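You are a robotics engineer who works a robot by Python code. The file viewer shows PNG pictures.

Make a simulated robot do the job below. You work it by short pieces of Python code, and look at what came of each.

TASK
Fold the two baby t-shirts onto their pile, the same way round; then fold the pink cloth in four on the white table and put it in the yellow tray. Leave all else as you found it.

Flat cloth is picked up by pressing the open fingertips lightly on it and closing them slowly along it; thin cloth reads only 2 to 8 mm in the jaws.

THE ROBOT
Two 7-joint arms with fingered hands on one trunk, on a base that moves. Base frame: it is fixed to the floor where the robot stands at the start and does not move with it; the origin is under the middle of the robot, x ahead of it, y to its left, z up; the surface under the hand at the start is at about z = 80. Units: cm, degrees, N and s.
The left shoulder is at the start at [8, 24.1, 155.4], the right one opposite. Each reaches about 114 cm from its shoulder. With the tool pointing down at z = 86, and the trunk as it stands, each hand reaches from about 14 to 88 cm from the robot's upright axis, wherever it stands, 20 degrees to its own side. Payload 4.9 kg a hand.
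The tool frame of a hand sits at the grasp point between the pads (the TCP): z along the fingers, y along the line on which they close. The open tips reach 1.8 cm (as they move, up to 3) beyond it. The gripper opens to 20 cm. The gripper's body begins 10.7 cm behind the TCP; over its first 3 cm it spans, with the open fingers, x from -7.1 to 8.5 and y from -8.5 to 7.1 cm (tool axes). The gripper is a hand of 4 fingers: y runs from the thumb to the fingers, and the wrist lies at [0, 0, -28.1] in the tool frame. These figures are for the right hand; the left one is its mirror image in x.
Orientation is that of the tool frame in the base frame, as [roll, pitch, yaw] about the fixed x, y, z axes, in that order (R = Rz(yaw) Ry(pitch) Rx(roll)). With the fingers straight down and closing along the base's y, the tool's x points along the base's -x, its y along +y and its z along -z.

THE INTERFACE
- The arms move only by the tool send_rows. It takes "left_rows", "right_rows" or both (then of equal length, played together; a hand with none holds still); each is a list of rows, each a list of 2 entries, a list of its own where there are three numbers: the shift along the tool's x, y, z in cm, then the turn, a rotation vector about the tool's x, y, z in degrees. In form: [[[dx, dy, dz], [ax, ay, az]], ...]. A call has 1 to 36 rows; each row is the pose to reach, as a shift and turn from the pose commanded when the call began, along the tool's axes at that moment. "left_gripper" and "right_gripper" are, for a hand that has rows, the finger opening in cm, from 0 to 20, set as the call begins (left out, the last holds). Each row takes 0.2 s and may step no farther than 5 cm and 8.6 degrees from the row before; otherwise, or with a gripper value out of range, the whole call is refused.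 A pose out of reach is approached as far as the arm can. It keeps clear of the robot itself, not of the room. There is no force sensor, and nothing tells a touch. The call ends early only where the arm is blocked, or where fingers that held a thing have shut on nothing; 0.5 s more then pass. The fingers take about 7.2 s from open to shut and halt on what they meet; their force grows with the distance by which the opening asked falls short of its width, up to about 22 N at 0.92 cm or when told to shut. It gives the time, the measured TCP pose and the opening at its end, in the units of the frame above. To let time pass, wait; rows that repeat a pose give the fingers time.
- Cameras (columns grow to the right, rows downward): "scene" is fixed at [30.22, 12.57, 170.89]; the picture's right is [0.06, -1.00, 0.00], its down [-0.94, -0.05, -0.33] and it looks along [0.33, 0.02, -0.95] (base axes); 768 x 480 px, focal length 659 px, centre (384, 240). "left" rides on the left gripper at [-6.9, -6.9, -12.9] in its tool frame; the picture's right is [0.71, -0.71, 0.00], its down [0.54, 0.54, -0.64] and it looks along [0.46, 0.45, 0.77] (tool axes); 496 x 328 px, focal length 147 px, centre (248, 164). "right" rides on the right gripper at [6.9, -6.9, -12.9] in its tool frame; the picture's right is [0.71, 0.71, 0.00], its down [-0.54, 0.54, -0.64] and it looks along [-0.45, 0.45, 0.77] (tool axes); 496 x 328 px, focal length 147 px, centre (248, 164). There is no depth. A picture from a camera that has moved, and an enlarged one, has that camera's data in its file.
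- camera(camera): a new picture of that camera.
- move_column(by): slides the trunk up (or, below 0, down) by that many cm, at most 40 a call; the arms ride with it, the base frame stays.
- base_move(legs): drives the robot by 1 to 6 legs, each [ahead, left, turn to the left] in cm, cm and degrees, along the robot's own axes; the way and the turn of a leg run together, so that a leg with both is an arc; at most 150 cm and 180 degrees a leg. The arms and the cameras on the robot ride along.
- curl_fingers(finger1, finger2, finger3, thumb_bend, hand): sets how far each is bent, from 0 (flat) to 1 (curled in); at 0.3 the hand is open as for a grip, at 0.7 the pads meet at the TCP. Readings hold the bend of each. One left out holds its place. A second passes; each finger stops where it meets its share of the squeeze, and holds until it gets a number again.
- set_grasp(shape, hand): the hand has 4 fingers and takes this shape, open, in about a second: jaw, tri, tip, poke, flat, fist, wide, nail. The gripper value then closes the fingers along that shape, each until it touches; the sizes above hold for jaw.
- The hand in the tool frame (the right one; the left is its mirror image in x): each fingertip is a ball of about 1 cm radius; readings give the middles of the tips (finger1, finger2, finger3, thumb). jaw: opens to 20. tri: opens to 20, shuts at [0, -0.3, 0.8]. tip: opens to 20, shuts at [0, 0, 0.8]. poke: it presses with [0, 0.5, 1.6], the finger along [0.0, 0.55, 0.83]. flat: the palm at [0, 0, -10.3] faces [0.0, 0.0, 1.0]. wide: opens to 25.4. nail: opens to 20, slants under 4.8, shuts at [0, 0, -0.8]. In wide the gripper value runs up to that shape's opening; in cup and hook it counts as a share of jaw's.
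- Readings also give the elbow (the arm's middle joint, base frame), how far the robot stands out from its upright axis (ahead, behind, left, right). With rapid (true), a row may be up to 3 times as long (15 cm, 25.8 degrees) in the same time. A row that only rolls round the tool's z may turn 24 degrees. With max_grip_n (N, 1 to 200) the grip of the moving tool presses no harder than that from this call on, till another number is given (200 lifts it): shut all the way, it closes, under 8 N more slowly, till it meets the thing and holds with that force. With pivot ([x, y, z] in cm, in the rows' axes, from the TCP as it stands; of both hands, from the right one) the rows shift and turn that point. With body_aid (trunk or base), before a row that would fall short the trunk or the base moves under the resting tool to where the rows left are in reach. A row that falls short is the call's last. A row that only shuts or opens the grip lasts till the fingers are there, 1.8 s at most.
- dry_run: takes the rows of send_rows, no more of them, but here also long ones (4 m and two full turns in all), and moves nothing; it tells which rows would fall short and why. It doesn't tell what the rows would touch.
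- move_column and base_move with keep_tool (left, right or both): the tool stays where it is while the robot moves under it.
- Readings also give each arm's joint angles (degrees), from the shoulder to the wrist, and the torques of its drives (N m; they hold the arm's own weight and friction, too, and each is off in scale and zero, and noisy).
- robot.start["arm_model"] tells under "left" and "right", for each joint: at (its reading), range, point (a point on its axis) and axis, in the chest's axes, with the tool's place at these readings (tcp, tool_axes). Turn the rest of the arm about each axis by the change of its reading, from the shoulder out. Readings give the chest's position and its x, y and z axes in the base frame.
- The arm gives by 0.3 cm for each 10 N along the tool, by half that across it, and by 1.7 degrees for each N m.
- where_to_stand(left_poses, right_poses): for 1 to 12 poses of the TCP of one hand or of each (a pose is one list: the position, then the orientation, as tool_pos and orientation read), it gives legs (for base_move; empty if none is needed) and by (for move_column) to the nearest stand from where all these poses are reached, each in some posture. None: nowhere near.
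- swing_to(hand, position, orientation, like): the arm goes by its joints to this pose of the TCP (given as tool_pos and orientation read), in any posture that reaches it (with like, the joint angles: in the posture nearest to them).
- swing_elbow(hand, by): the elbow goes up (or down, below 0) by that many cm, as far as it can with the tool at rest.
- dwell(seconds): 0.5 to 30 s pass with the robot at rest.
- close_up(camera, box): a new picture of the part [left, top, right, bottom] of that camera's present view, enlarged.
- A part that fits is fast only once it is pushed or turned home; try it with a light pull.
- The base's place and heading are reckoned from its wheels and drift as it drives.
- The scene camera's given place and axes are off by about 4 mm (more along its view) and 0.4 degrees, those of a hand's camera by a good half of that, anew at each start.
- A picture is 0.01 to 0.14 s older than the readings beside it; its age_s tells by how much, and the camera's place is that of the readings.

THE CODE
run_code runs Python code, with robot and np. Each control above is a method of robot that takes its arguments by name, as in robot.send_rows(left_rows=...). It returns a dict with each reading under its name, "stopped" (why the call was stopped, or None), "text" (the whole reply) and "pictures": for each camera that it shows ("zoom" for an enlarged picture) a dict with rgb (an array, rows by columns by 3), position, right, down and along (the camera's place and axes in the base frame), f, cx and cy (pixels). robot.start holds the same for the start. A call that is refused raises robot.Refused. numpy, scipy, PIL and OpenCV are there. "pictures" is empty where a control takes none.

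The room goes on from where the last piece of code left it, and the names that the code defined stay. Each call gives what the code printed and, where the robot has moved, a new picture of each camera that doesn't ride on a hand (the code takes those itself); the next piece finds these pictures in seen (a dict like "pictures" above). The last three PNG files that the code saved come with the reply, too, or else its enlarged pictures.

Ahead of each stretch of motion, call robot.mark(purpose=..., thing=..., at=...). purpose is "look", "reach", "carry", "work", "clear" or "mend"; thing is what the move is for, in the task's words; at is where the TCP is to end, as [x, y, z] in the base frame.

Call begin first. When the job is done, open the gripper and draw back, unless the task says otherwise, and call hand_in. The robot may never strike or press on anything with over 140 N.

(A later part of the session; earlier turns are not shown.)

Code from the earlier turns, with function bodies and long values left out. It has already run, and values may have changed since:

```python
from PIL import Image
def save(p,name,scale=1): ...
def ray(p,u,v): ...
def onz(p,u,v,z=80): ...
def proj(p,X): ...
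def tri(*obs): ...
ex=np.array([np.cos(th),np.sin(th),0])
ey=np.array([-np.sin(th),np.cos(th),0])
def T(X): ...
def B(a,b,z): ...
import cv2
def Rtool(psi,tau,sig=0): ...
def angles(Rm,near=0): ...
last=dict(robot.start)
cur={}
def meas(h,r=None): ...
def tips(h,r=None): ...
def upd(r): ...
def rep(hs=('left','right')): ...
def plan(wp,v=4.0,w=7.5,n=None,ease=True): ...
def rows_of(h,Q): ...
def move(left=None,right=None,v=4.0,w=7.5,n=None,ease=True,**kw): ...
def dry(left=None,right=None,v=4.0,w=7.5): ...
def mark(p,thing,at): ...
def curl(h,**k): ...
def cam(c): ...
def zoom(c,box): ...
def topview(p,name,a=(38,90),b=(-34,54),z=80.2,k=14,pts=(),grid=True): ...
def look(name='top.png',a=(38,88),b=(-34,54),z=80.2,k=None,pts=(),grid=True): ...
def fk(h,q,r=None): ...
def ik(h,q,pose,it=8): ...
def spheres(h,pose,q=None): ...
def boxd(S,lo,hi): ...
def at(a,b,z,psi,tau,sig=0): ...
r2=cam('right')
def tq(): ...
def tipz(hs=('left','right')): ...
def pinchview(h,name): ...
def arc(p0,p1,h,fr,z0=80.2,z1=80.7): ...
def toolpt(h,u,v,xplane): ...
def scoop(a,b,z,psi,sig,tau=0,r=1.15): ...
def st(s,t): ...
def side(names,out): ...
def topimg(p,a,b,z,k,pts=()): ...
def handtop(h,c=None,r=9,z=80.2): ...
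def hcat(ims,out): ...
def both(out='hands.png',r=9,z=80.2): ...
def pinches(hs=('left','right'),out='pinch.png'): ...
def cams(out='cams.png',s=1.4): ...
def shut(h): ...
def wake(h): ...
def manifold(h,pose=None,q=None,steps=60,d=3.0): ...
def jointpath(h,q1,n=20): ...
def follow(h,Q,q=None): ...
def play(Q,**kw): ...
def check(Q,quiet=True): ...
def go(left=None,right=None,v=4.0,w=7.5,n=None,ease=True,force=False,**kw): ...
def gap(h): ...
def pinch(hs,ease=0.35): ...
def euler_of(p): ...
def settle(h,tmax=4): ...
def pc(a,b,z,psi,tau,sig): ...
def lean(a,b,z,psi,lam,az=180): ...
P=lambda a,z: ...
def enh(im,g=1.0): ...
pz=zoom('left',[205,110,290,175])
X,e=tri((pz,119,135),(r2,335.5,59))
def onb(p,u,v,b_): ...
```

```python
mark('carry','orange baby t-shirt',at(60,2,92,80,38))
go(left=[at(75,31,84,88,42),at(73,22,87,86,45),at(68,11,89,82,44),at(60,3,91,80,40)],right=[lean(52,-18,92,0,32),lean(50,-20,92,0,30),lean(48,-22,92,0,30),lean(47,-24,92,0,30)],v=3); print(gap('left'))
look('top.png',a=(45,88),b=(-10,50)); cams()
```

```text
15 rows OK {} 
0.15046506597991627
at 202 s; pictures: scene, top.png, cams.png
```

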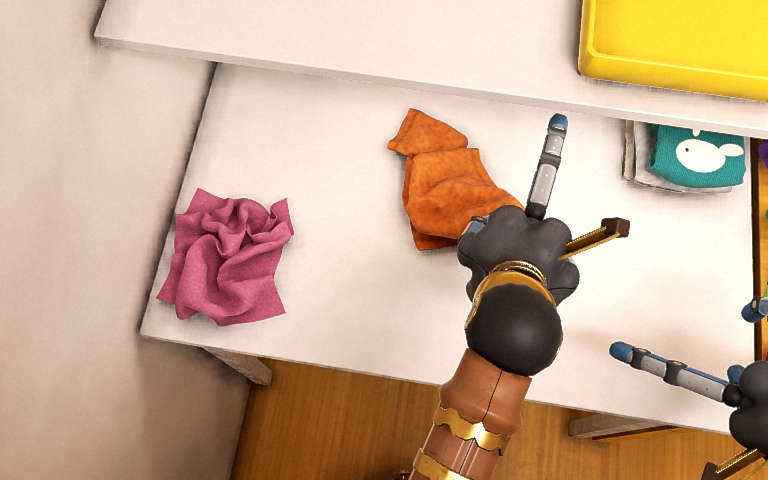

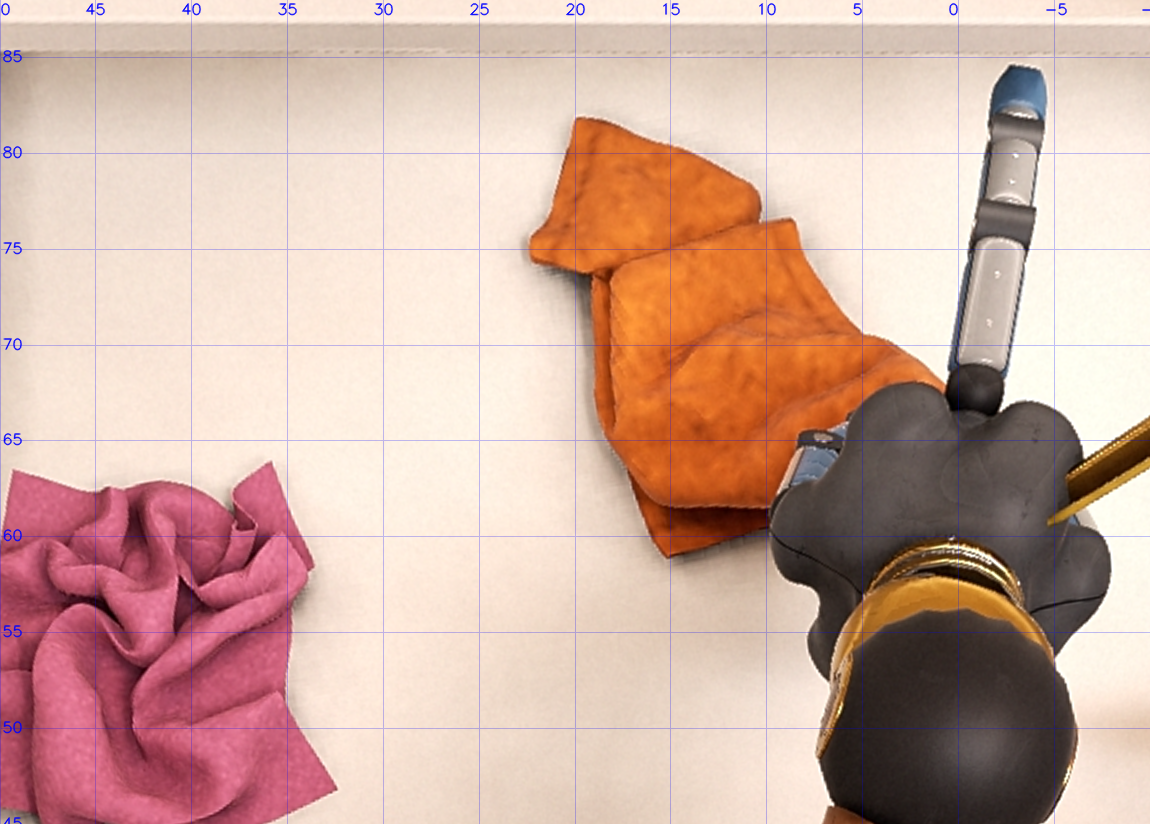

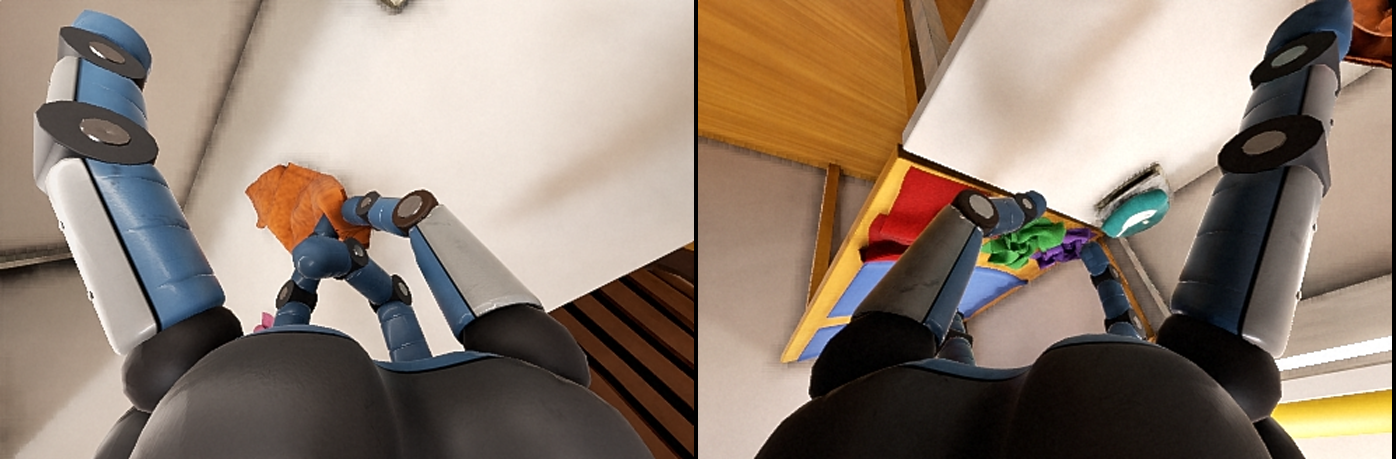

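```python
curl('right',finger2=0.6,thumb_bend=0.6,finger3=1.0)
mark('carry','orange baby t-shirt',at(47,8,89,5,35))
go(left=[at(55,4,90.5,55,38),at(47,7,89,8,35)],right=[lean(52,-20,91,0,25,215),at(56,-14,90,0,-38)],v=2.5); print(gap('left'),last['right_bend'])
look('top.png',a=(40,80),b=(-10,35)); cams()
```

```text
12 rows BAD {'r table': (2.9, 11), 'arms': (-0.3, 8)} {'left': [19.0, -9.0, -24.0, 108.0, 31.0, -95.0, 10.0], 'right': [13.0, 1.0, 3.0, 98.0, 39.0, -104.0, -2.0]}
Traceback (most recent call last):
  File "code90", line 4, in <module>
    go(left=[at(55,4,90.5,55,38),at(47,7,89,8,35)],right=[lean(52,-20,91,0,25,215),at(56,-14,90,0,-38)],v=2.5); print(gap('left'),last['right_bend'])
    ~~^^^^^^^^^^^^^^^^^^^^^^^^^^^^^^^^^^^^^^^^^^^^^^^^^^^^^^^^^^^^^^^^^^^^^^^^^^^^^^^^^^^^^^^^^^^^^^^^^^^^^^^^
  File "code40", line 39, in go
    if not check(Q) and not force: raise RuntimeError('check failed')
                                   ^^^^^^^^^^^^^^^^^^^^^^^^^^^^^^^^^^
RuntimeError: check failed
at 203 s; pictures: scene
```

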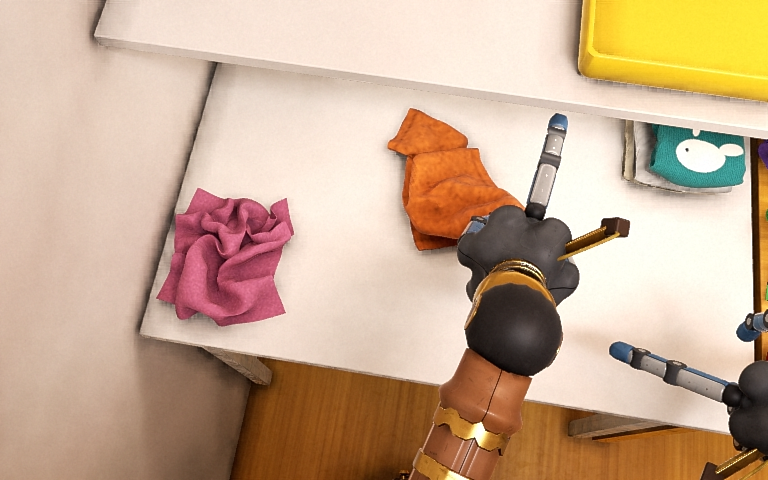

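```python
go(left=[at(55,4,90.5,55,38),at(47,7,89,8,35)],right=[lean(51,-24,91,0,25,205),at(59,-19,90,0,-25,-12)],v=2.5); print(gap('left'),last['right_bend'])
look('top.png',a=(40,80),b=(-10,35)); cams()
```

```text
12 rows OK {'arms': (3.6, 8)} 
0.1852688621769154 [0.0, 0.6, 0.81, 0.6]
at 206 s; pictures: scene, top.png, cams.png
```

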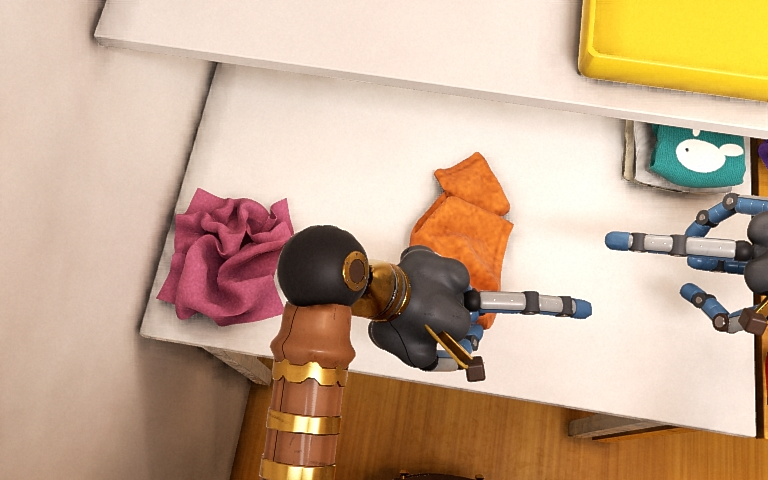

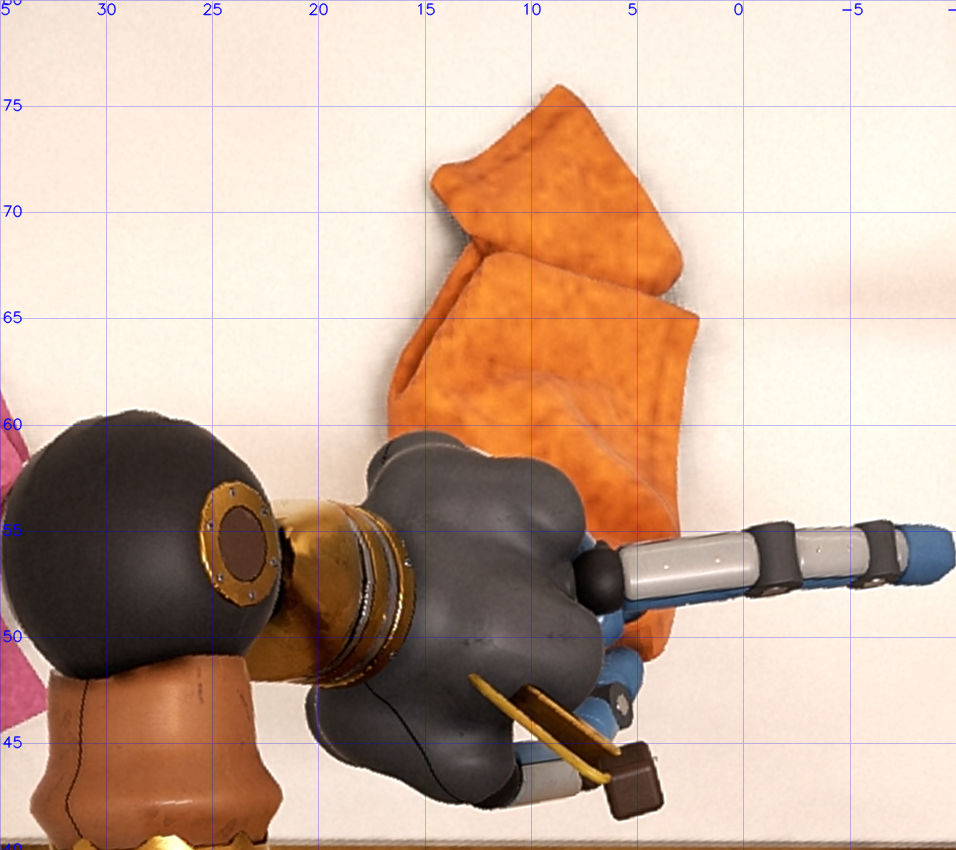

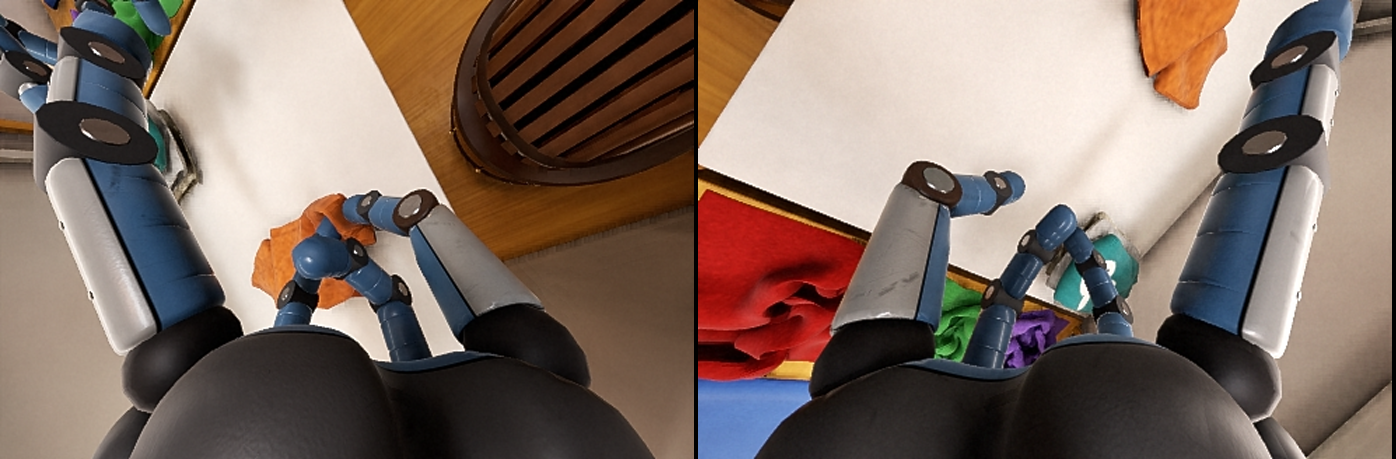

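```python
mark('reach','orange baby t-shirt',at(60.9,4.3,80.1,-4,-40))
go(left=[at(47.5,7.5,87,8,38),at(48,8,85.5,8,40)],right=[at(60.5,-5,87,-2,-35,-5),at(60.9,4.2,82.3,-4,-40)],v=3)
print(last['right_bend']); Image.fromarray(enh(handtop('right',None,9,80.6))).save('z.png')
```

```text
11 rows OK {'r shelf': (2.6, 7), 'arms': (1.7, 8)} 
[0.0, 0.6, 1.0, 0.6]
at 209 s; pictures: scene, z.png
```

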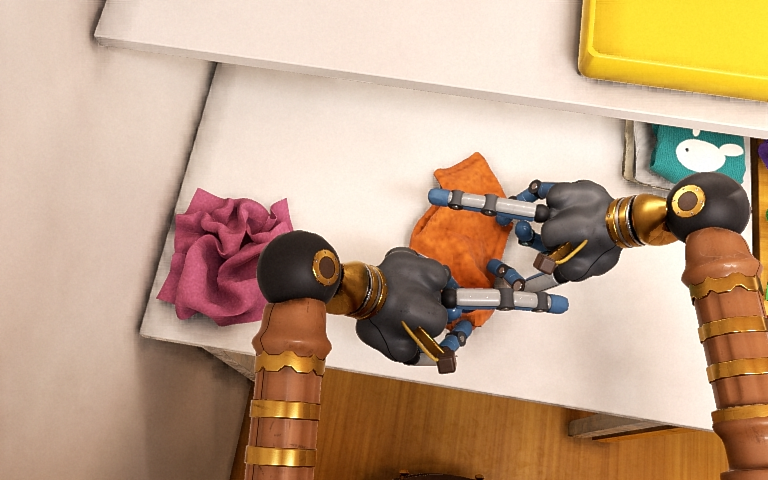

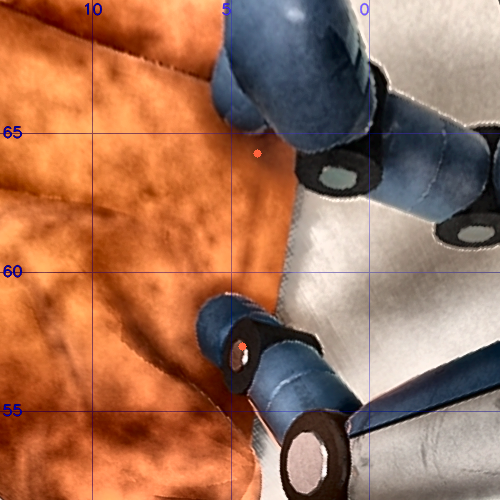

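```python
move(right=[at(61.5,4.6,80.1,-9,-40)],v=0.7); tipz(['right'])
pinch(['right']); pinches()
```

```text
right tip bottoms [80.29 80.25] dz 0.13 dang [ 0.3 -0.1  0.2] gap 4.89 [0.0, 0.6, 1.0, 0.6]
right gap 2.25 [0.0, 0.67, 1.0, 0.64] [[0.07, 1.57, 0.91], [-0.03, -2.68, 0.91]]
right gap 0.1 [0.0, 0.71, 1.0, 0.7] [[-0.05, 0.88, 0.64], [-0.05, -1.21, 0.89]]
   right tip bottoms [80.43 80.24] dz -0.11 dang [ 0.4 -0.   0.2] gap 0.1 [0.0, 0.71, 1.0, 0.7]
at 214 s; pictures: scene, pinch.png
```

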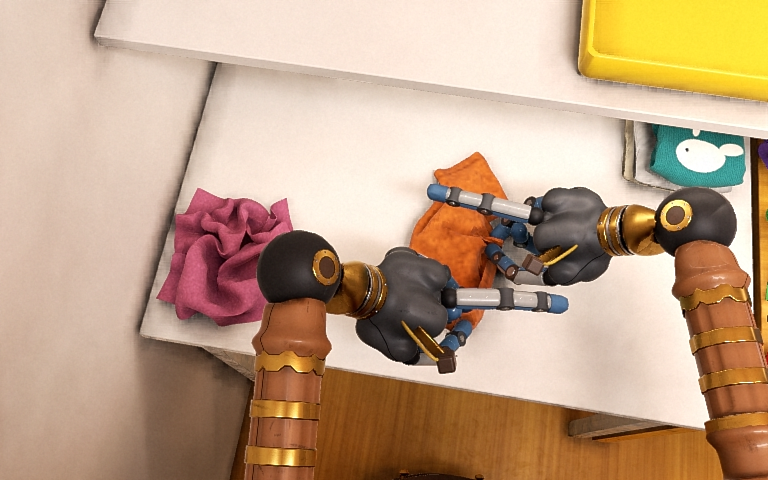

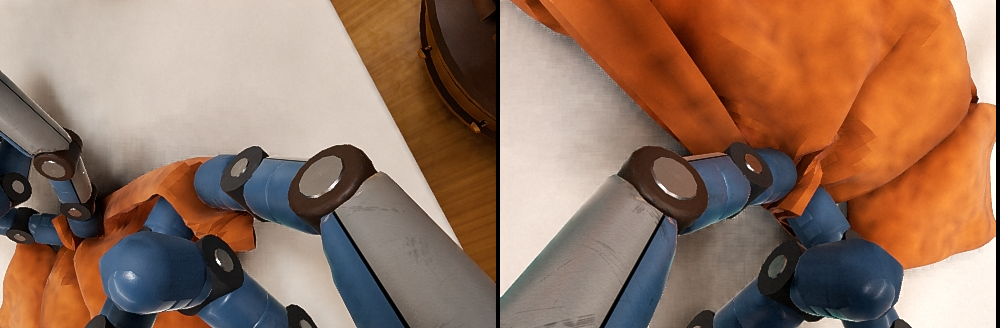

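```python
def pair(a,b,hd,d,zl,zr,pl_,pr_,ll,lr,azl,azr):
    u=np.array([np.cos(np.radians(hd)),np.sin(np.radians(hd))])*d/2
    return lean(a-u[0],b-u[1],zl,pl_,ll,azl),lean(a+u[0],b+u[1],zr,pr_,lr,azr)
PW=[pair(53.5,6.2,-22,14.2,90,87,2,-17,38,40,105,-105),pair(52,6,-50,14.8,98,97,-22,-45,36,38,125,-120),pair(52,6,-78,15,107,107,-48,-72,40,42,140,-135),pair(53,6,-90,15,116,116,-60,-84,50,50,150,-148)]
Q=plan(dict(left=[p[0] for p in PW],right=[p[1] for p in PW]),v=3); ok=check(Q,quiet=False)
r=robot.dry_run(left_rows=rows_of('left',Q['left']),right_rows=rows_of('right',Q['right'])); print(r['text'][:300])
```

```text
16 rows BAD {'l shelf': (11.6, 14), 'l wall': (21.7, 0), 'l table': (9.6, 0), 'l ik': (-0.0, 15), 'l lim': (3.9, 15), 'r shelf': (-0.4, 8), 'r wall': (29.7, 0), 'r table': (4.9, 0), 'r ik': (-0.0, 15), 'r lim': (1.1, 15), 'arms': (2.6, 0)} {'left': [8.0, -13.0, -13.0, 143.0, 22.0, -86.0, -55.0], 'right': [0.0, -17.0, -14.0, 146.0, 7.0, -81.0, 103.0]}
every row is in reach
left fingertips at the last pose, as now bent (base frame): [[42.1, 1.7, 111.7], [54.2, 6.8, 116.8], [47.8, 9.6, 119.1], [53.6, 8.6, 115.7]]
right fingertips at the last pose, as now bent (base frame): [[61.6, -9.5, 127.3], [52.6, -7.7, 115.7], [50.0, -9.3, 121.9], [52.5, -5.6,
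at 214 s; pictures: scene
```

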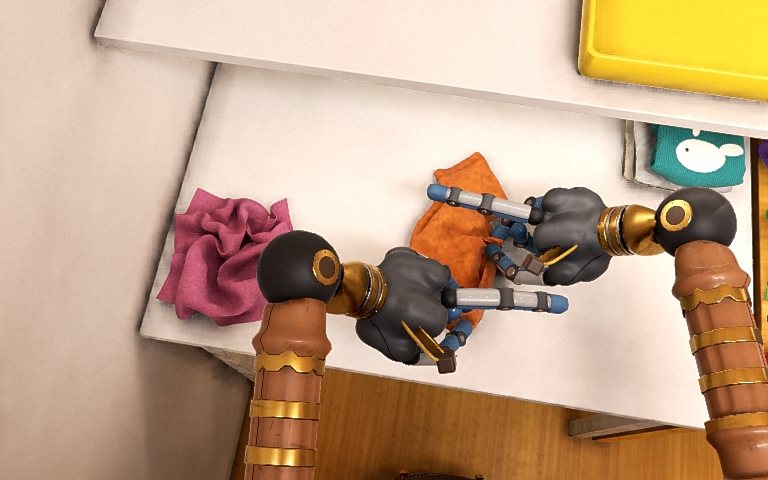

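```python
PW=[pair(52.5,6.2,-24,14.2,90,87,0,-19,38,40,105,-105),pair(49.5,6,-56,14.8,96,95,-27,-50,36,38,128,-122),pair(49.5,6,-90,15,101,101,-60,-84,38,38,145,-145)]
mark('work','orange baby t-shirt',(49.5,-1.5,117))
go(left=[p[0] for p in PW],right=[p[1] for p in PW],v=3); print(gap('left'),gap('right'))
def column(by,**k):
    r=upd(robot.move_column(by=by,**k))
    for h in cur: cur[h]=meas(h)
    return r
column(16); rep(); print(gap('left'),gap('right')); cams()
```

```text
14 rows OK {'r shelf': (3.3, 10), 'arms': (2.7, 0)} 
0.16624098382428443 0.021286718899623303
left pose [ 49.04  13.84 117.48 -65.54 -18.51 -33.78] err [0. 0. 0.] w 12.54 bend [0.07, 0.67, 1.0, 0.71]
   wrist [ 34.79  23.63 139.63] elbow [ -5.12  22.7  127.9 ] q [2.3, -19.2, -8.0, 131.3, 18.7, -80.6, -59.0]
right pose [ 49.07  -1.71 117.48 -78.66 -34.    17.14] err [0. 0. 0.] w 13.27 bend [0.0, 0.7, 1.0, 0.7]
   wrist [ 35.02 -11.53 139.74] elbow [ -3.65 -22.48 128.8 ] q [3.7, -23.2, -16.8, 133.5, 5.3, -75.4, 99.7]
t 220.2 stopped None
0.1662409838242831 0.02128671889962286
at 221 s; pictures: scene, cams.png
```

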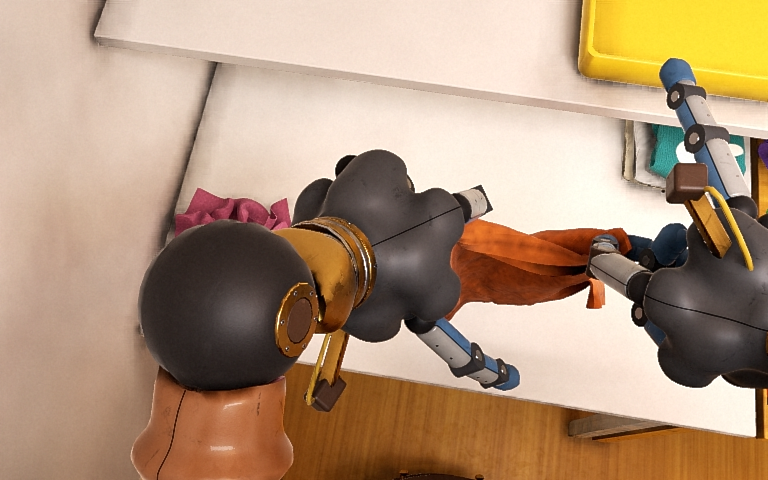

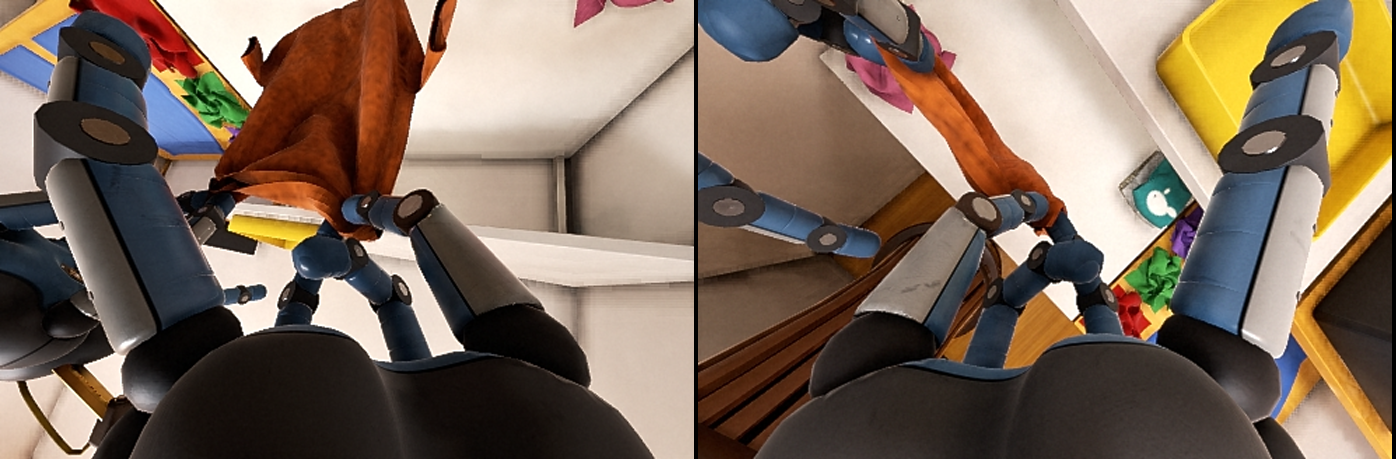

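```python
def frontimg(p,a0,b=(-15,28),z=(78,122),k=16):
    Z,Bb=np.meshgrid(z[1]-np.arange(int((z[1]-z[0])*k))/k,b[1]-np.arange(int((b[1]-b[0])*k))/k,indexing='ij')
    X=a0*ex+Bb[...,None]*ey+Z[...,None]*np.array([0,0,1.])-p['position']
    d=np.maximum(X@p['along'],1e-3); u=p['cx']+p['f']*(X@p['right'])/d-0.5; vv=p['cy']+p['f']*(X@p['down'])/d-0.5
    im=cv2.remap(p['rgb'],u.astype('f4'),vv.astype('f4'),cv2.INTER_CUBIC)
    for zz in range(int(np.ceil(z[0]/5)*5),int(z[1])+1,5): cv2.putText(im,str(zz),(2,int((z[1]-zz)*k)+4),0,0.5,(0,0,255),1,cv2.LINE_AA)
    for bb in range(int(np.ceil(b[0]/5)*5),int(b[1])+1,5): cv2.putText(im,str(bb),(int((b[1]-bb)*k)-10,14),0,0.5,(0,0,255),1,cv2.LINE_AA)
    return im
pl=zoom('left',[130,0,350,180]); ps=zoom('scene',[430,200,650,330])
hcat([enh(frontimg(pl,49.5))],'f.png'); Image.fromarray(enh(pl['rgb'])).resize((992,656),Image.LANCZOS).save('z1.png'); Image.fromarray(enh(ps['rgb'])).resize((1152,720),Image.LANCZOS).save('z2.png'); print(T(pl['position']))
```

```text
[ 34.63  19.74 122.09]
at 224 s; pictures: f.png, z1.png, z2.png
```

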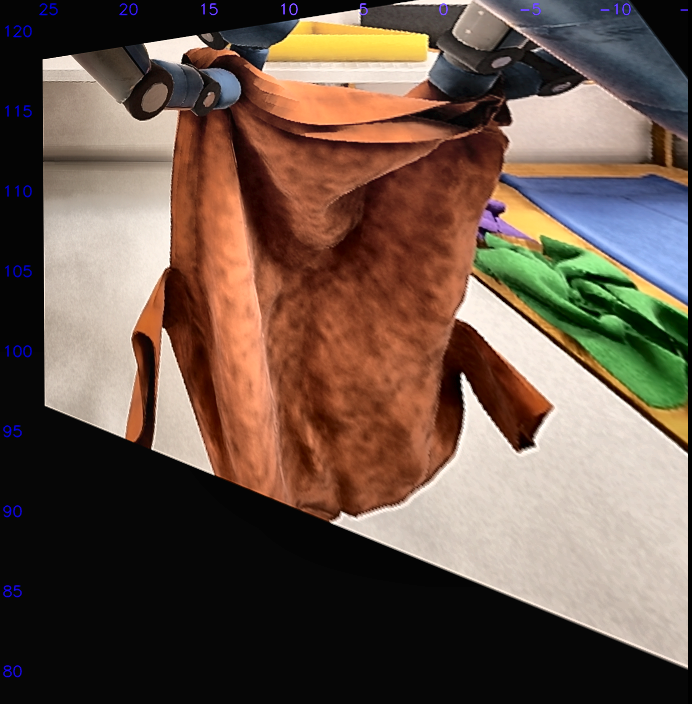

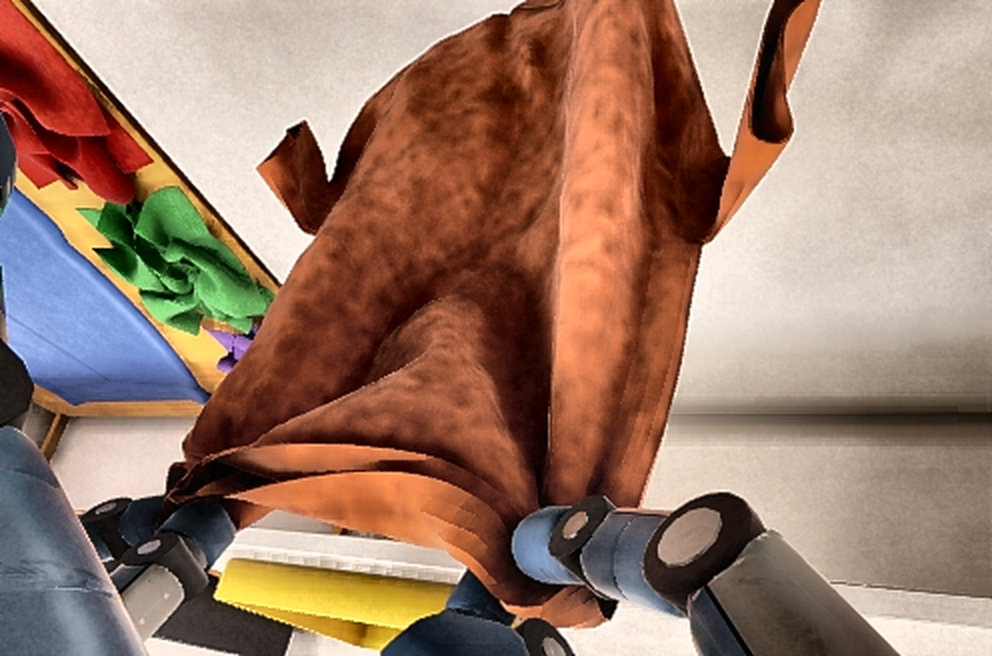

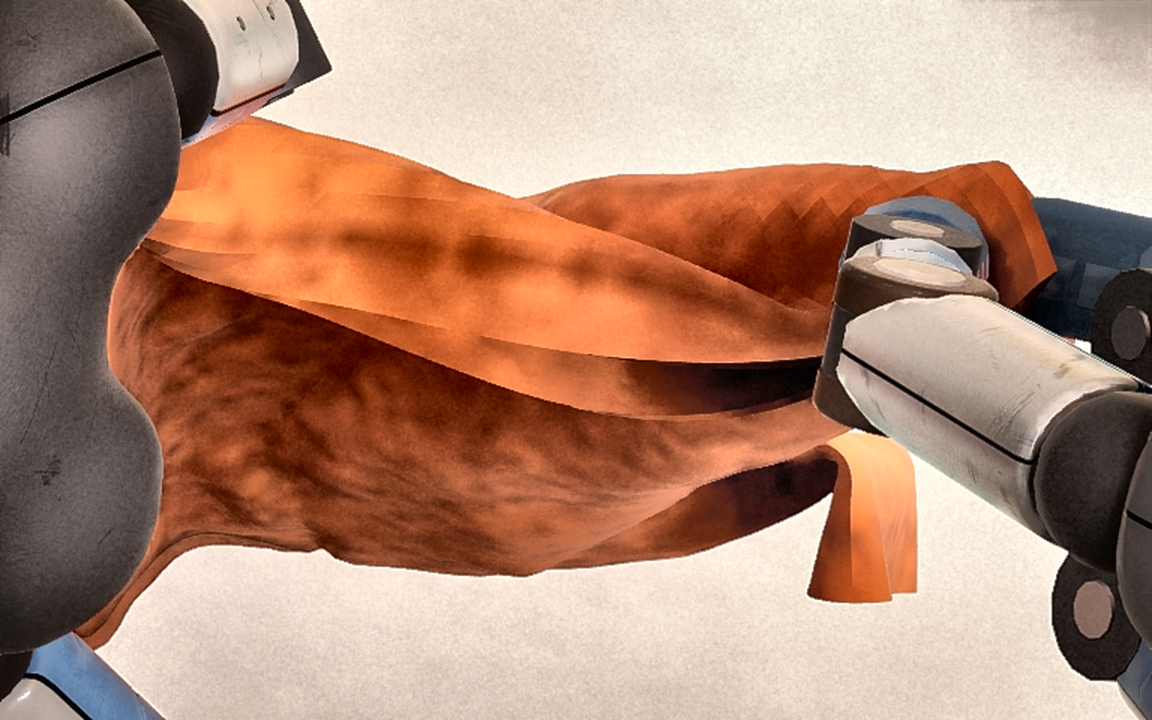

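```python
a_=enh(zoom('left',[225,0,315,60])['rgb']); b_=enh(zoom('scene',[450,265,560,320])['rgb']); c_=enh(zoom('right',[120,20,270,170])['rgb'])
Image.fromarray(a_).resize((992,656),Image.LANCZOS).save('z1.png'); Image.fromarray(b_).resize((1152,720),Image.LANCZOS).save('z2.png'); Image.fromarray(c_).resize((992,656),Image.LANCZOS).save('z3.png')
```

```text
at 224 s; pictures: z1.png, z2.png, z3.png
```

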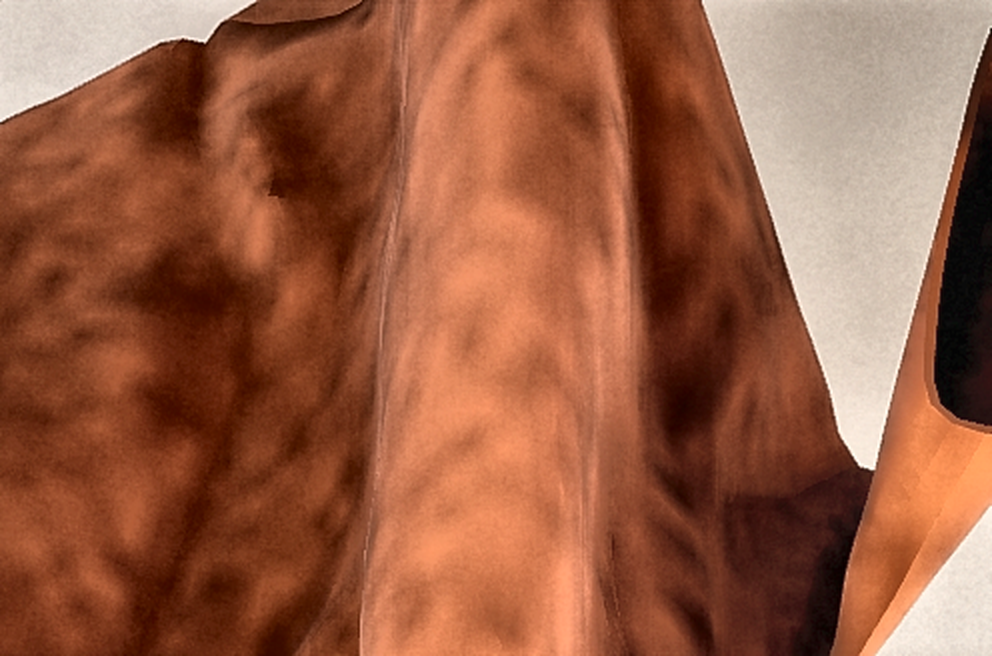

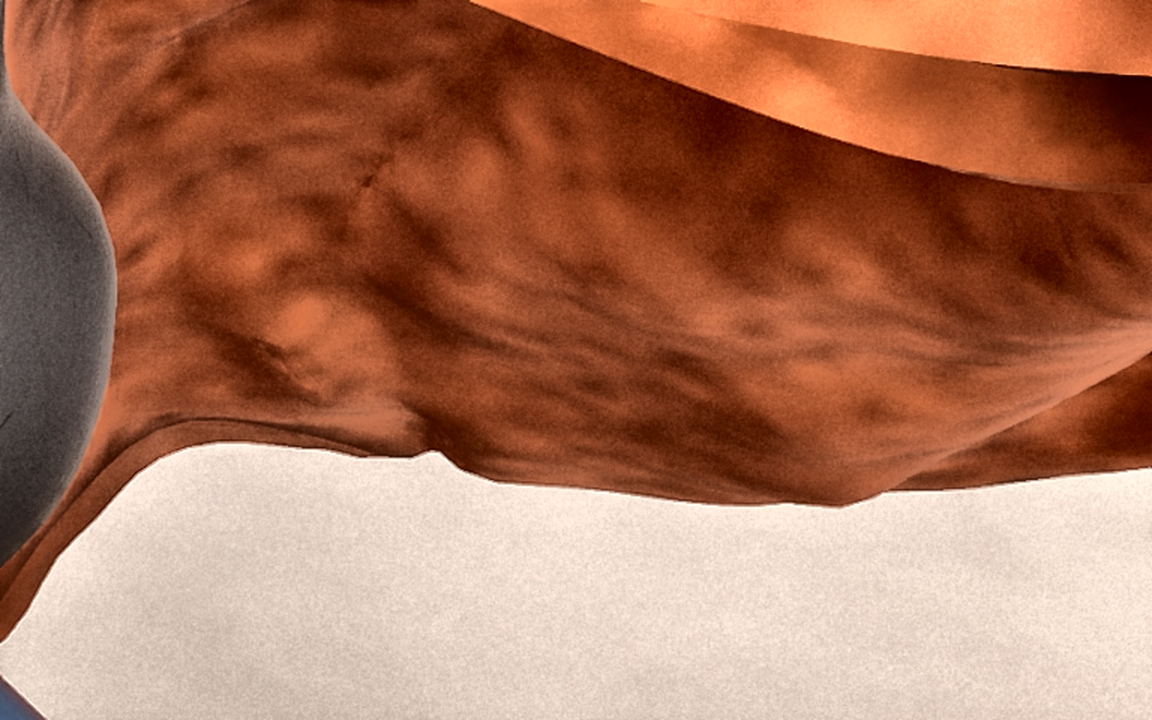

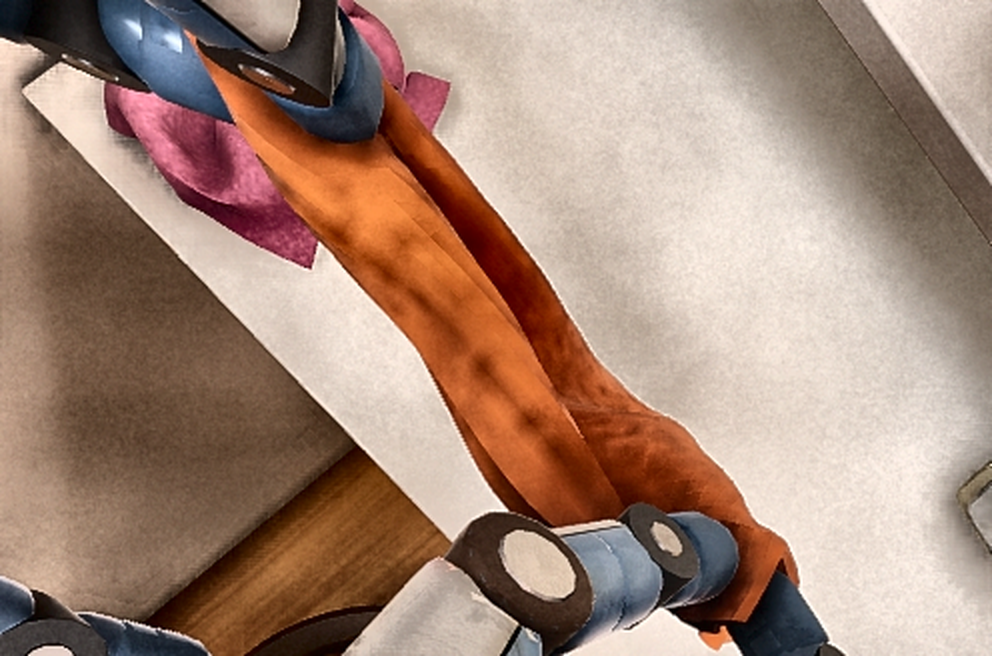

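```python
p1=zoom('left',[225,0,315,60]); p2=zoom('scene',[450,265,560,320])
X,e=tri((p1,207/2,42/2),(p2,430/1.5,452/1.5)); print('neck',T(X),e)
X,e=tri((pl,259/2,168/2),(ps,917/1.5,590/1.5)); print('sleeveR',T(X),e)
X,e=tri((pl,308/2,236/2),(ps,900/1.5,440/1.5)); print('pitR',T(X),e)
print(tips('left')[[1,3]].mean(0),tips('right')[[1,3]].mean(0))
```

```text
neck [51.67  4.81 85.37] [array([0.7, 0.6]), array([0.5, 1.4])]
sleeveR [49.98 -7.05 95.93] [array([0.7, 0.7]), array([0.6, 2.3])]
pitR [53.16 -6.11 97.04] [array([-0.5, -0.5]), array([-0.9, -1.9])]
[ 49.59  13.28 117.13] [ 49.53  -1.45 116.85]
at 224 s; pictures: 369_zoom.png, 370_zoom.png
```

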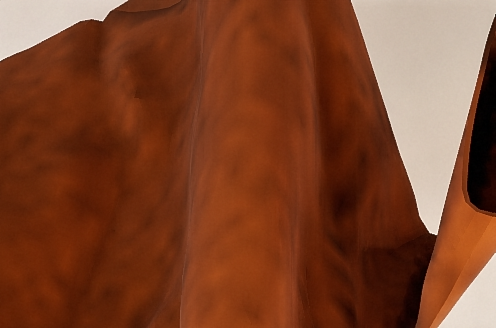

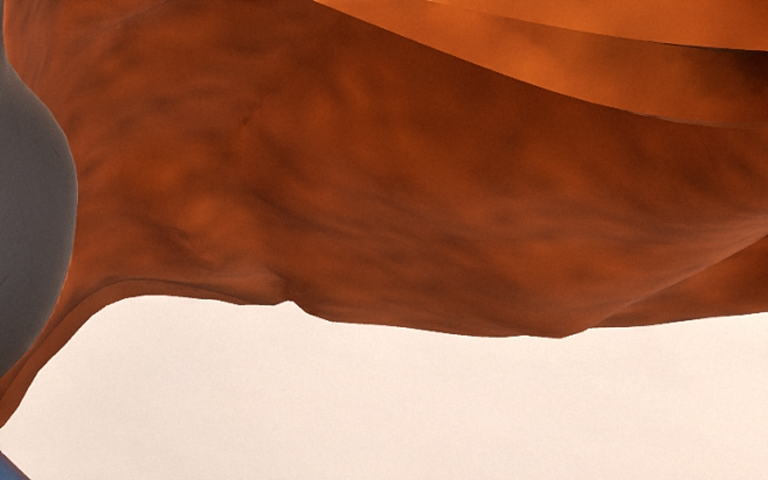

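```python
def hold(a,z,lam,b=6.5,d=16,dz=-1.5,azl=155,azr=205):
    return lean(a,b+d/2,z+dz/2,-60,lam,azl),lean(a,b-d/2,z-dz/2,-84,lam,azr)
def fixpsi(h,p):
    p=p.copy(); p[3]=cur[h][3]+(p[3]-cur[h][3]+180)%360-180; return p
mark('work','orange baby t-shirt',(38,-1.5,83))
l,r_=hold(48.5,115.8,60); go(left=[l],right=[r_],v=2,w=6); print(gap('left'),gap('right'))
S_=[hold(a,z,60) for a,z in[(53.2,115.2),(57.9,114.4),(60.5,112.8),(59.7,108.2),(57.6,104),(57,103)]]
Q={'left':np.array([s[0] for s in S_]),'right':np.array([s[1] for s in S_])}
if check(Q,quiet=False): play(Q)
print(gap('left'),gap('right')); cams()
```

```text
6 rows OK {} 
0.16624098382428043 0.021286718899624635
6 rows OK {'l shelf': (3.6, 2), 'l wall': (22.4, 5), 'l table': (15.2, 5), 'l ik': (-0.0, 5), 'l lim': (25.9, 0), 'r shelf': (3.1, 5), 'r wall': (28.9, 2), 'r table': (23.6, 5), 'r ik': (-0.0, 5), 'r lim': (22.2, 0), 'arms': (10.2, 5)} {'left': [-2.0, -19.0, -2.0, 99.0, 46.0, -32.0, -92.0], 'right': [-1.0, -23.0, -10.0, 104.0, 14.0, -22.0, 88.0]}
0.16624098382428354 0.02128671889962286
at 229 s; pictures: scene, cams.png
```

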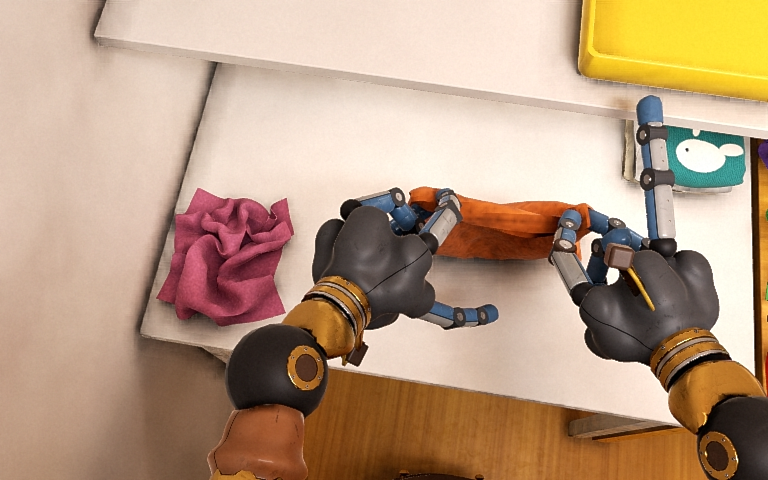

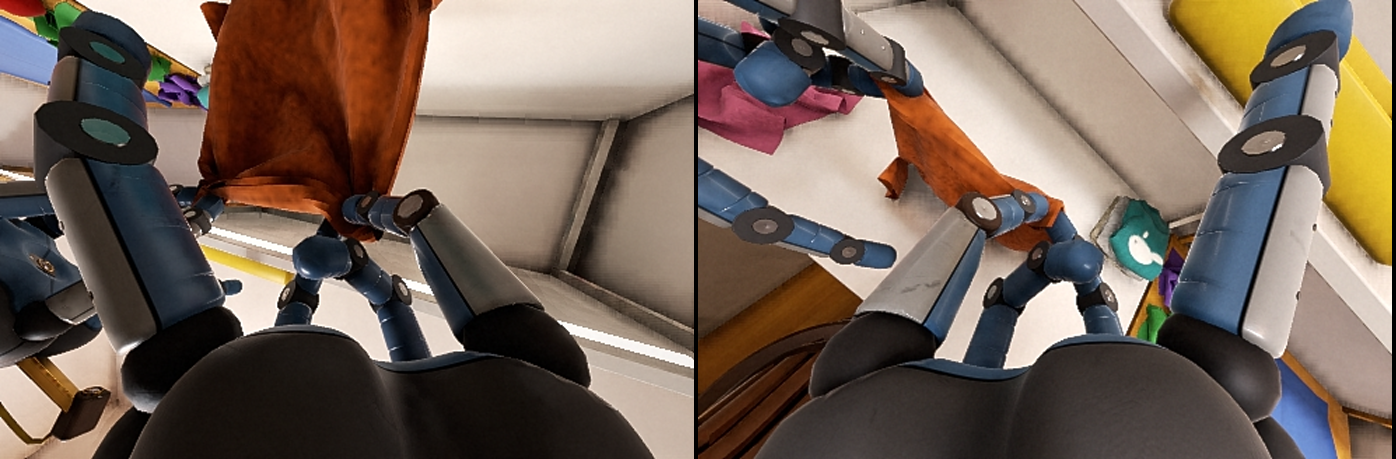

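```python
S_=[hold(52,100,52),hold(46,94.5,42,azl=148,azr=212),hold(42,90,34,azl=140,azr=220)]
go(left=[s[0] for s in S_],right=[s[1] for s in S_],v=2.2,w=5); print(gap('left'),gap('right'))
look('top.png',a=(35,80),b=(-20,35))
```

```text
11 rows OK {'r shelf': (3.0, 1)} 
0.1662409838242871 0.021286718899623747
at 232 s; pictures: scene, top.png
```

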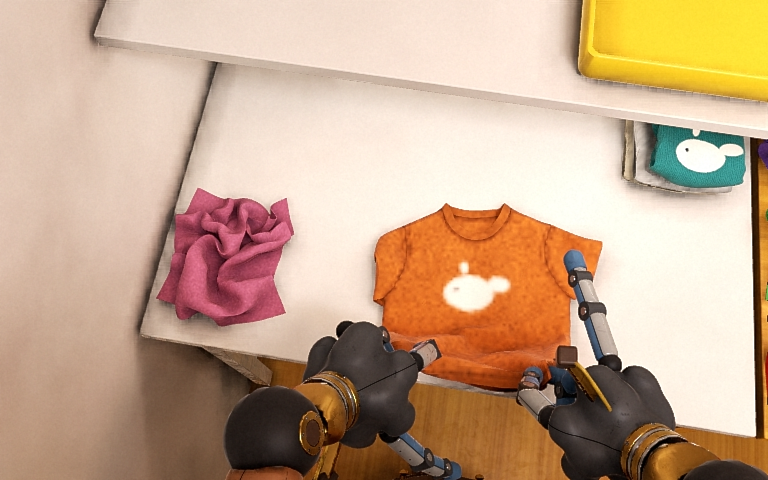

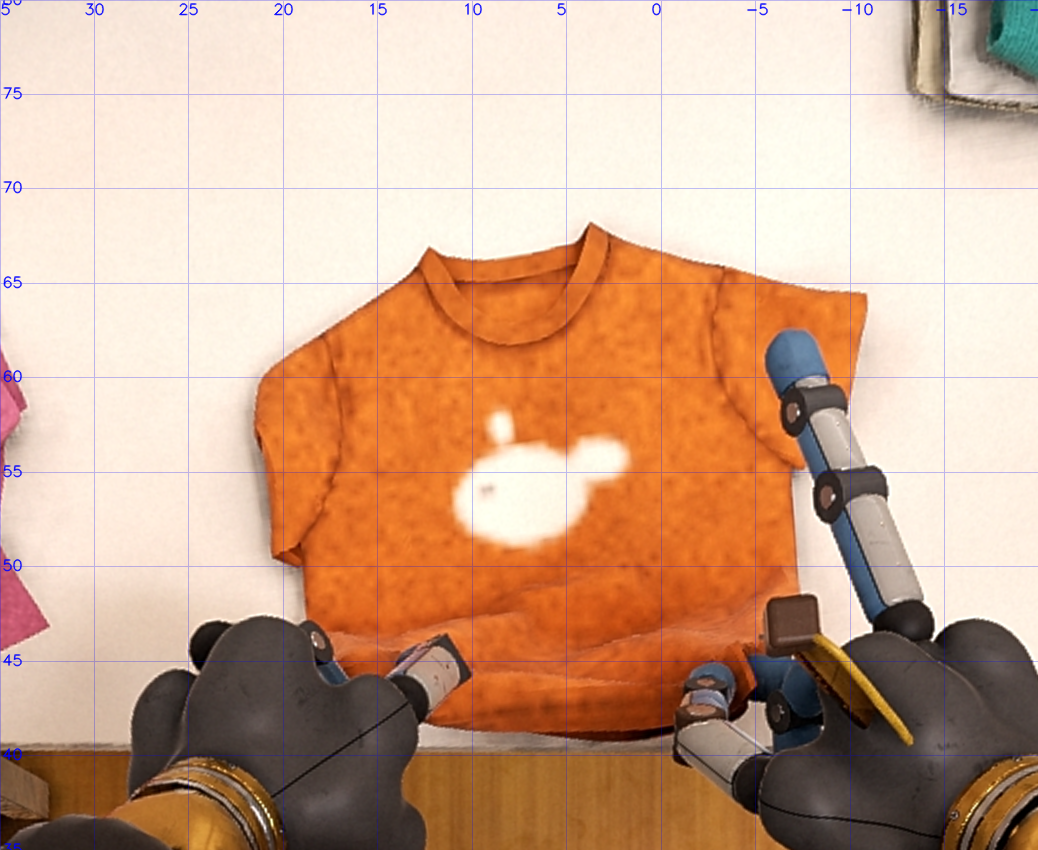

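```python
def hold2(a,z,ll,lr,azl,azr,b=7,d=16.3,dz=-1.0,pl_=-60,pr_=-84):
    return lean(a,b+d/2,z+dz/2,pl_,ll,azl),lean(a,b-d/2,z-dz/2,pr_,lr,azr)
S_=[hold2(39.5,99,33,33,138,222),hold2(37,109,33,33,135,225),hold2(36,113,33,33,135,225)]
Q=plan(dict(left=[s[0] for s in S_],right=[s[1] for s in S_]),v=3); 
r=robot.dry_run(left_rows=rows_of('left',Q['left']),right_rows=rows_of('right',Q['right'])); print(r['text'].split('\n')[0][:300])
mark('mend','orange baby t-shirt',(36,-1,113))
if check(Q): play(Q)
print(gap('left'),gap('right')); cams()
```

```text
every row is in reach
11 rows OK {} 
0.16624098382428398 0.021286718899623747
at 239 s; pictures: scene, cams.png
```

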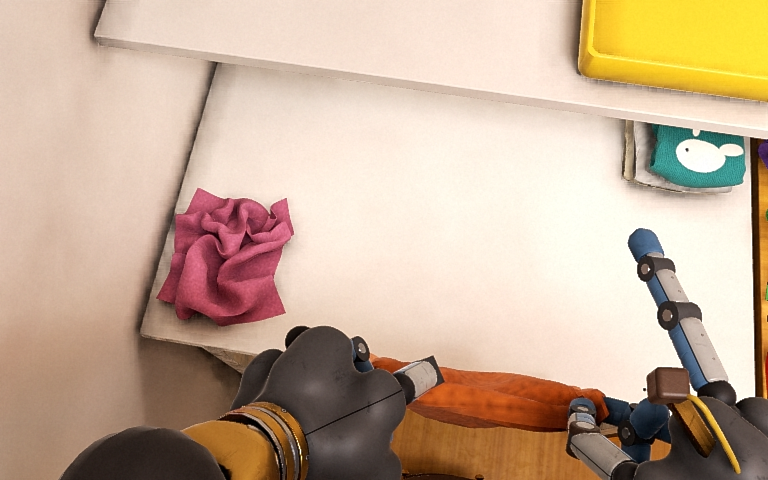

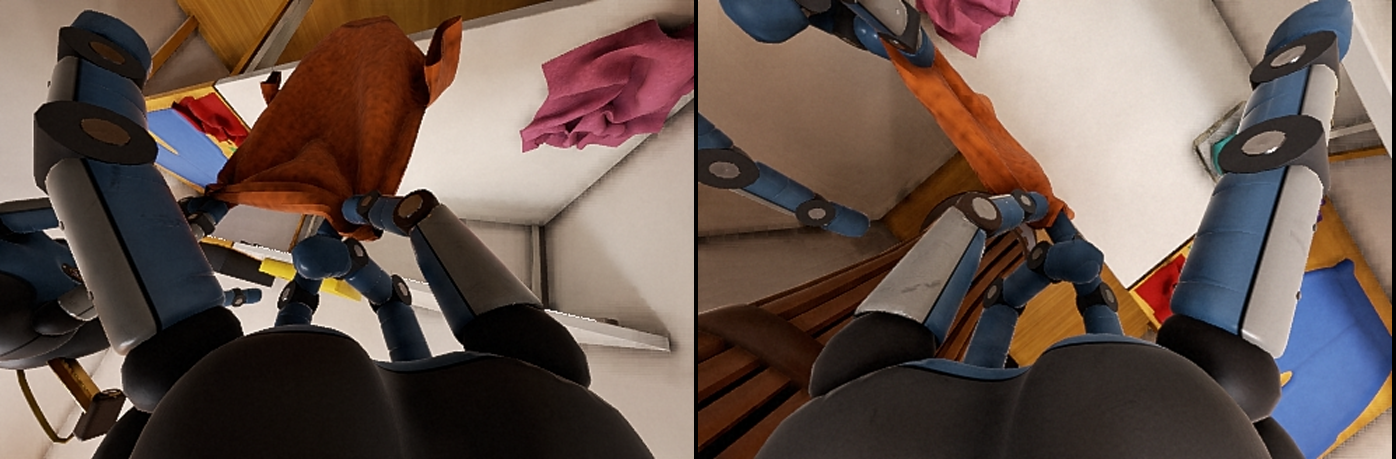

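```python
mark('work','orange baby t-shirt',(74,-1,83))
column(-16)
for h in cur: print(h,cur[h])
S_=[hold2(37.5,89,36,36,120,235),hold2(44,85.5,42,40,112,235,pl_=-56),hold2(58,85,44,42,113,228,pl_=-52,dz=-0.5),hold2(70,84.3,45,43,118,220,pl_=-46,dz=0),hold2(74.5,83.2,45,44,120,216,pl_=-44,dz=0)]
Q=plan(dict(left=[s[0] for s in S_],right=[s[1] for s in S_]),v=2.5)
r=robot.dry_run(left_rows=rows_of('left',Q['left']),right_rows=rows_of('right',Q['right'])); print(r['text'].split('\n')[0][:300])
if check(Q) and 'every row' in r['text']: play(Q)
print(gap('left'),gap('right')); look('top.png',a=(35,85),b=(-20,35)); cams()
```

```text
left [ 35.6   15.45  97.32 -62.83  -9.66 -31.83]
right [ 35.72  -1.51  98.22 -79.03 -27.2   20.22]
every row is in reach
21 rows OK {'l shelf': (3.0, 19), 'l table': (2.7, 20)} 
0.220945744497151 0.021286718899623747
at 247 s; pictures: scene, top.png, cams.png
```

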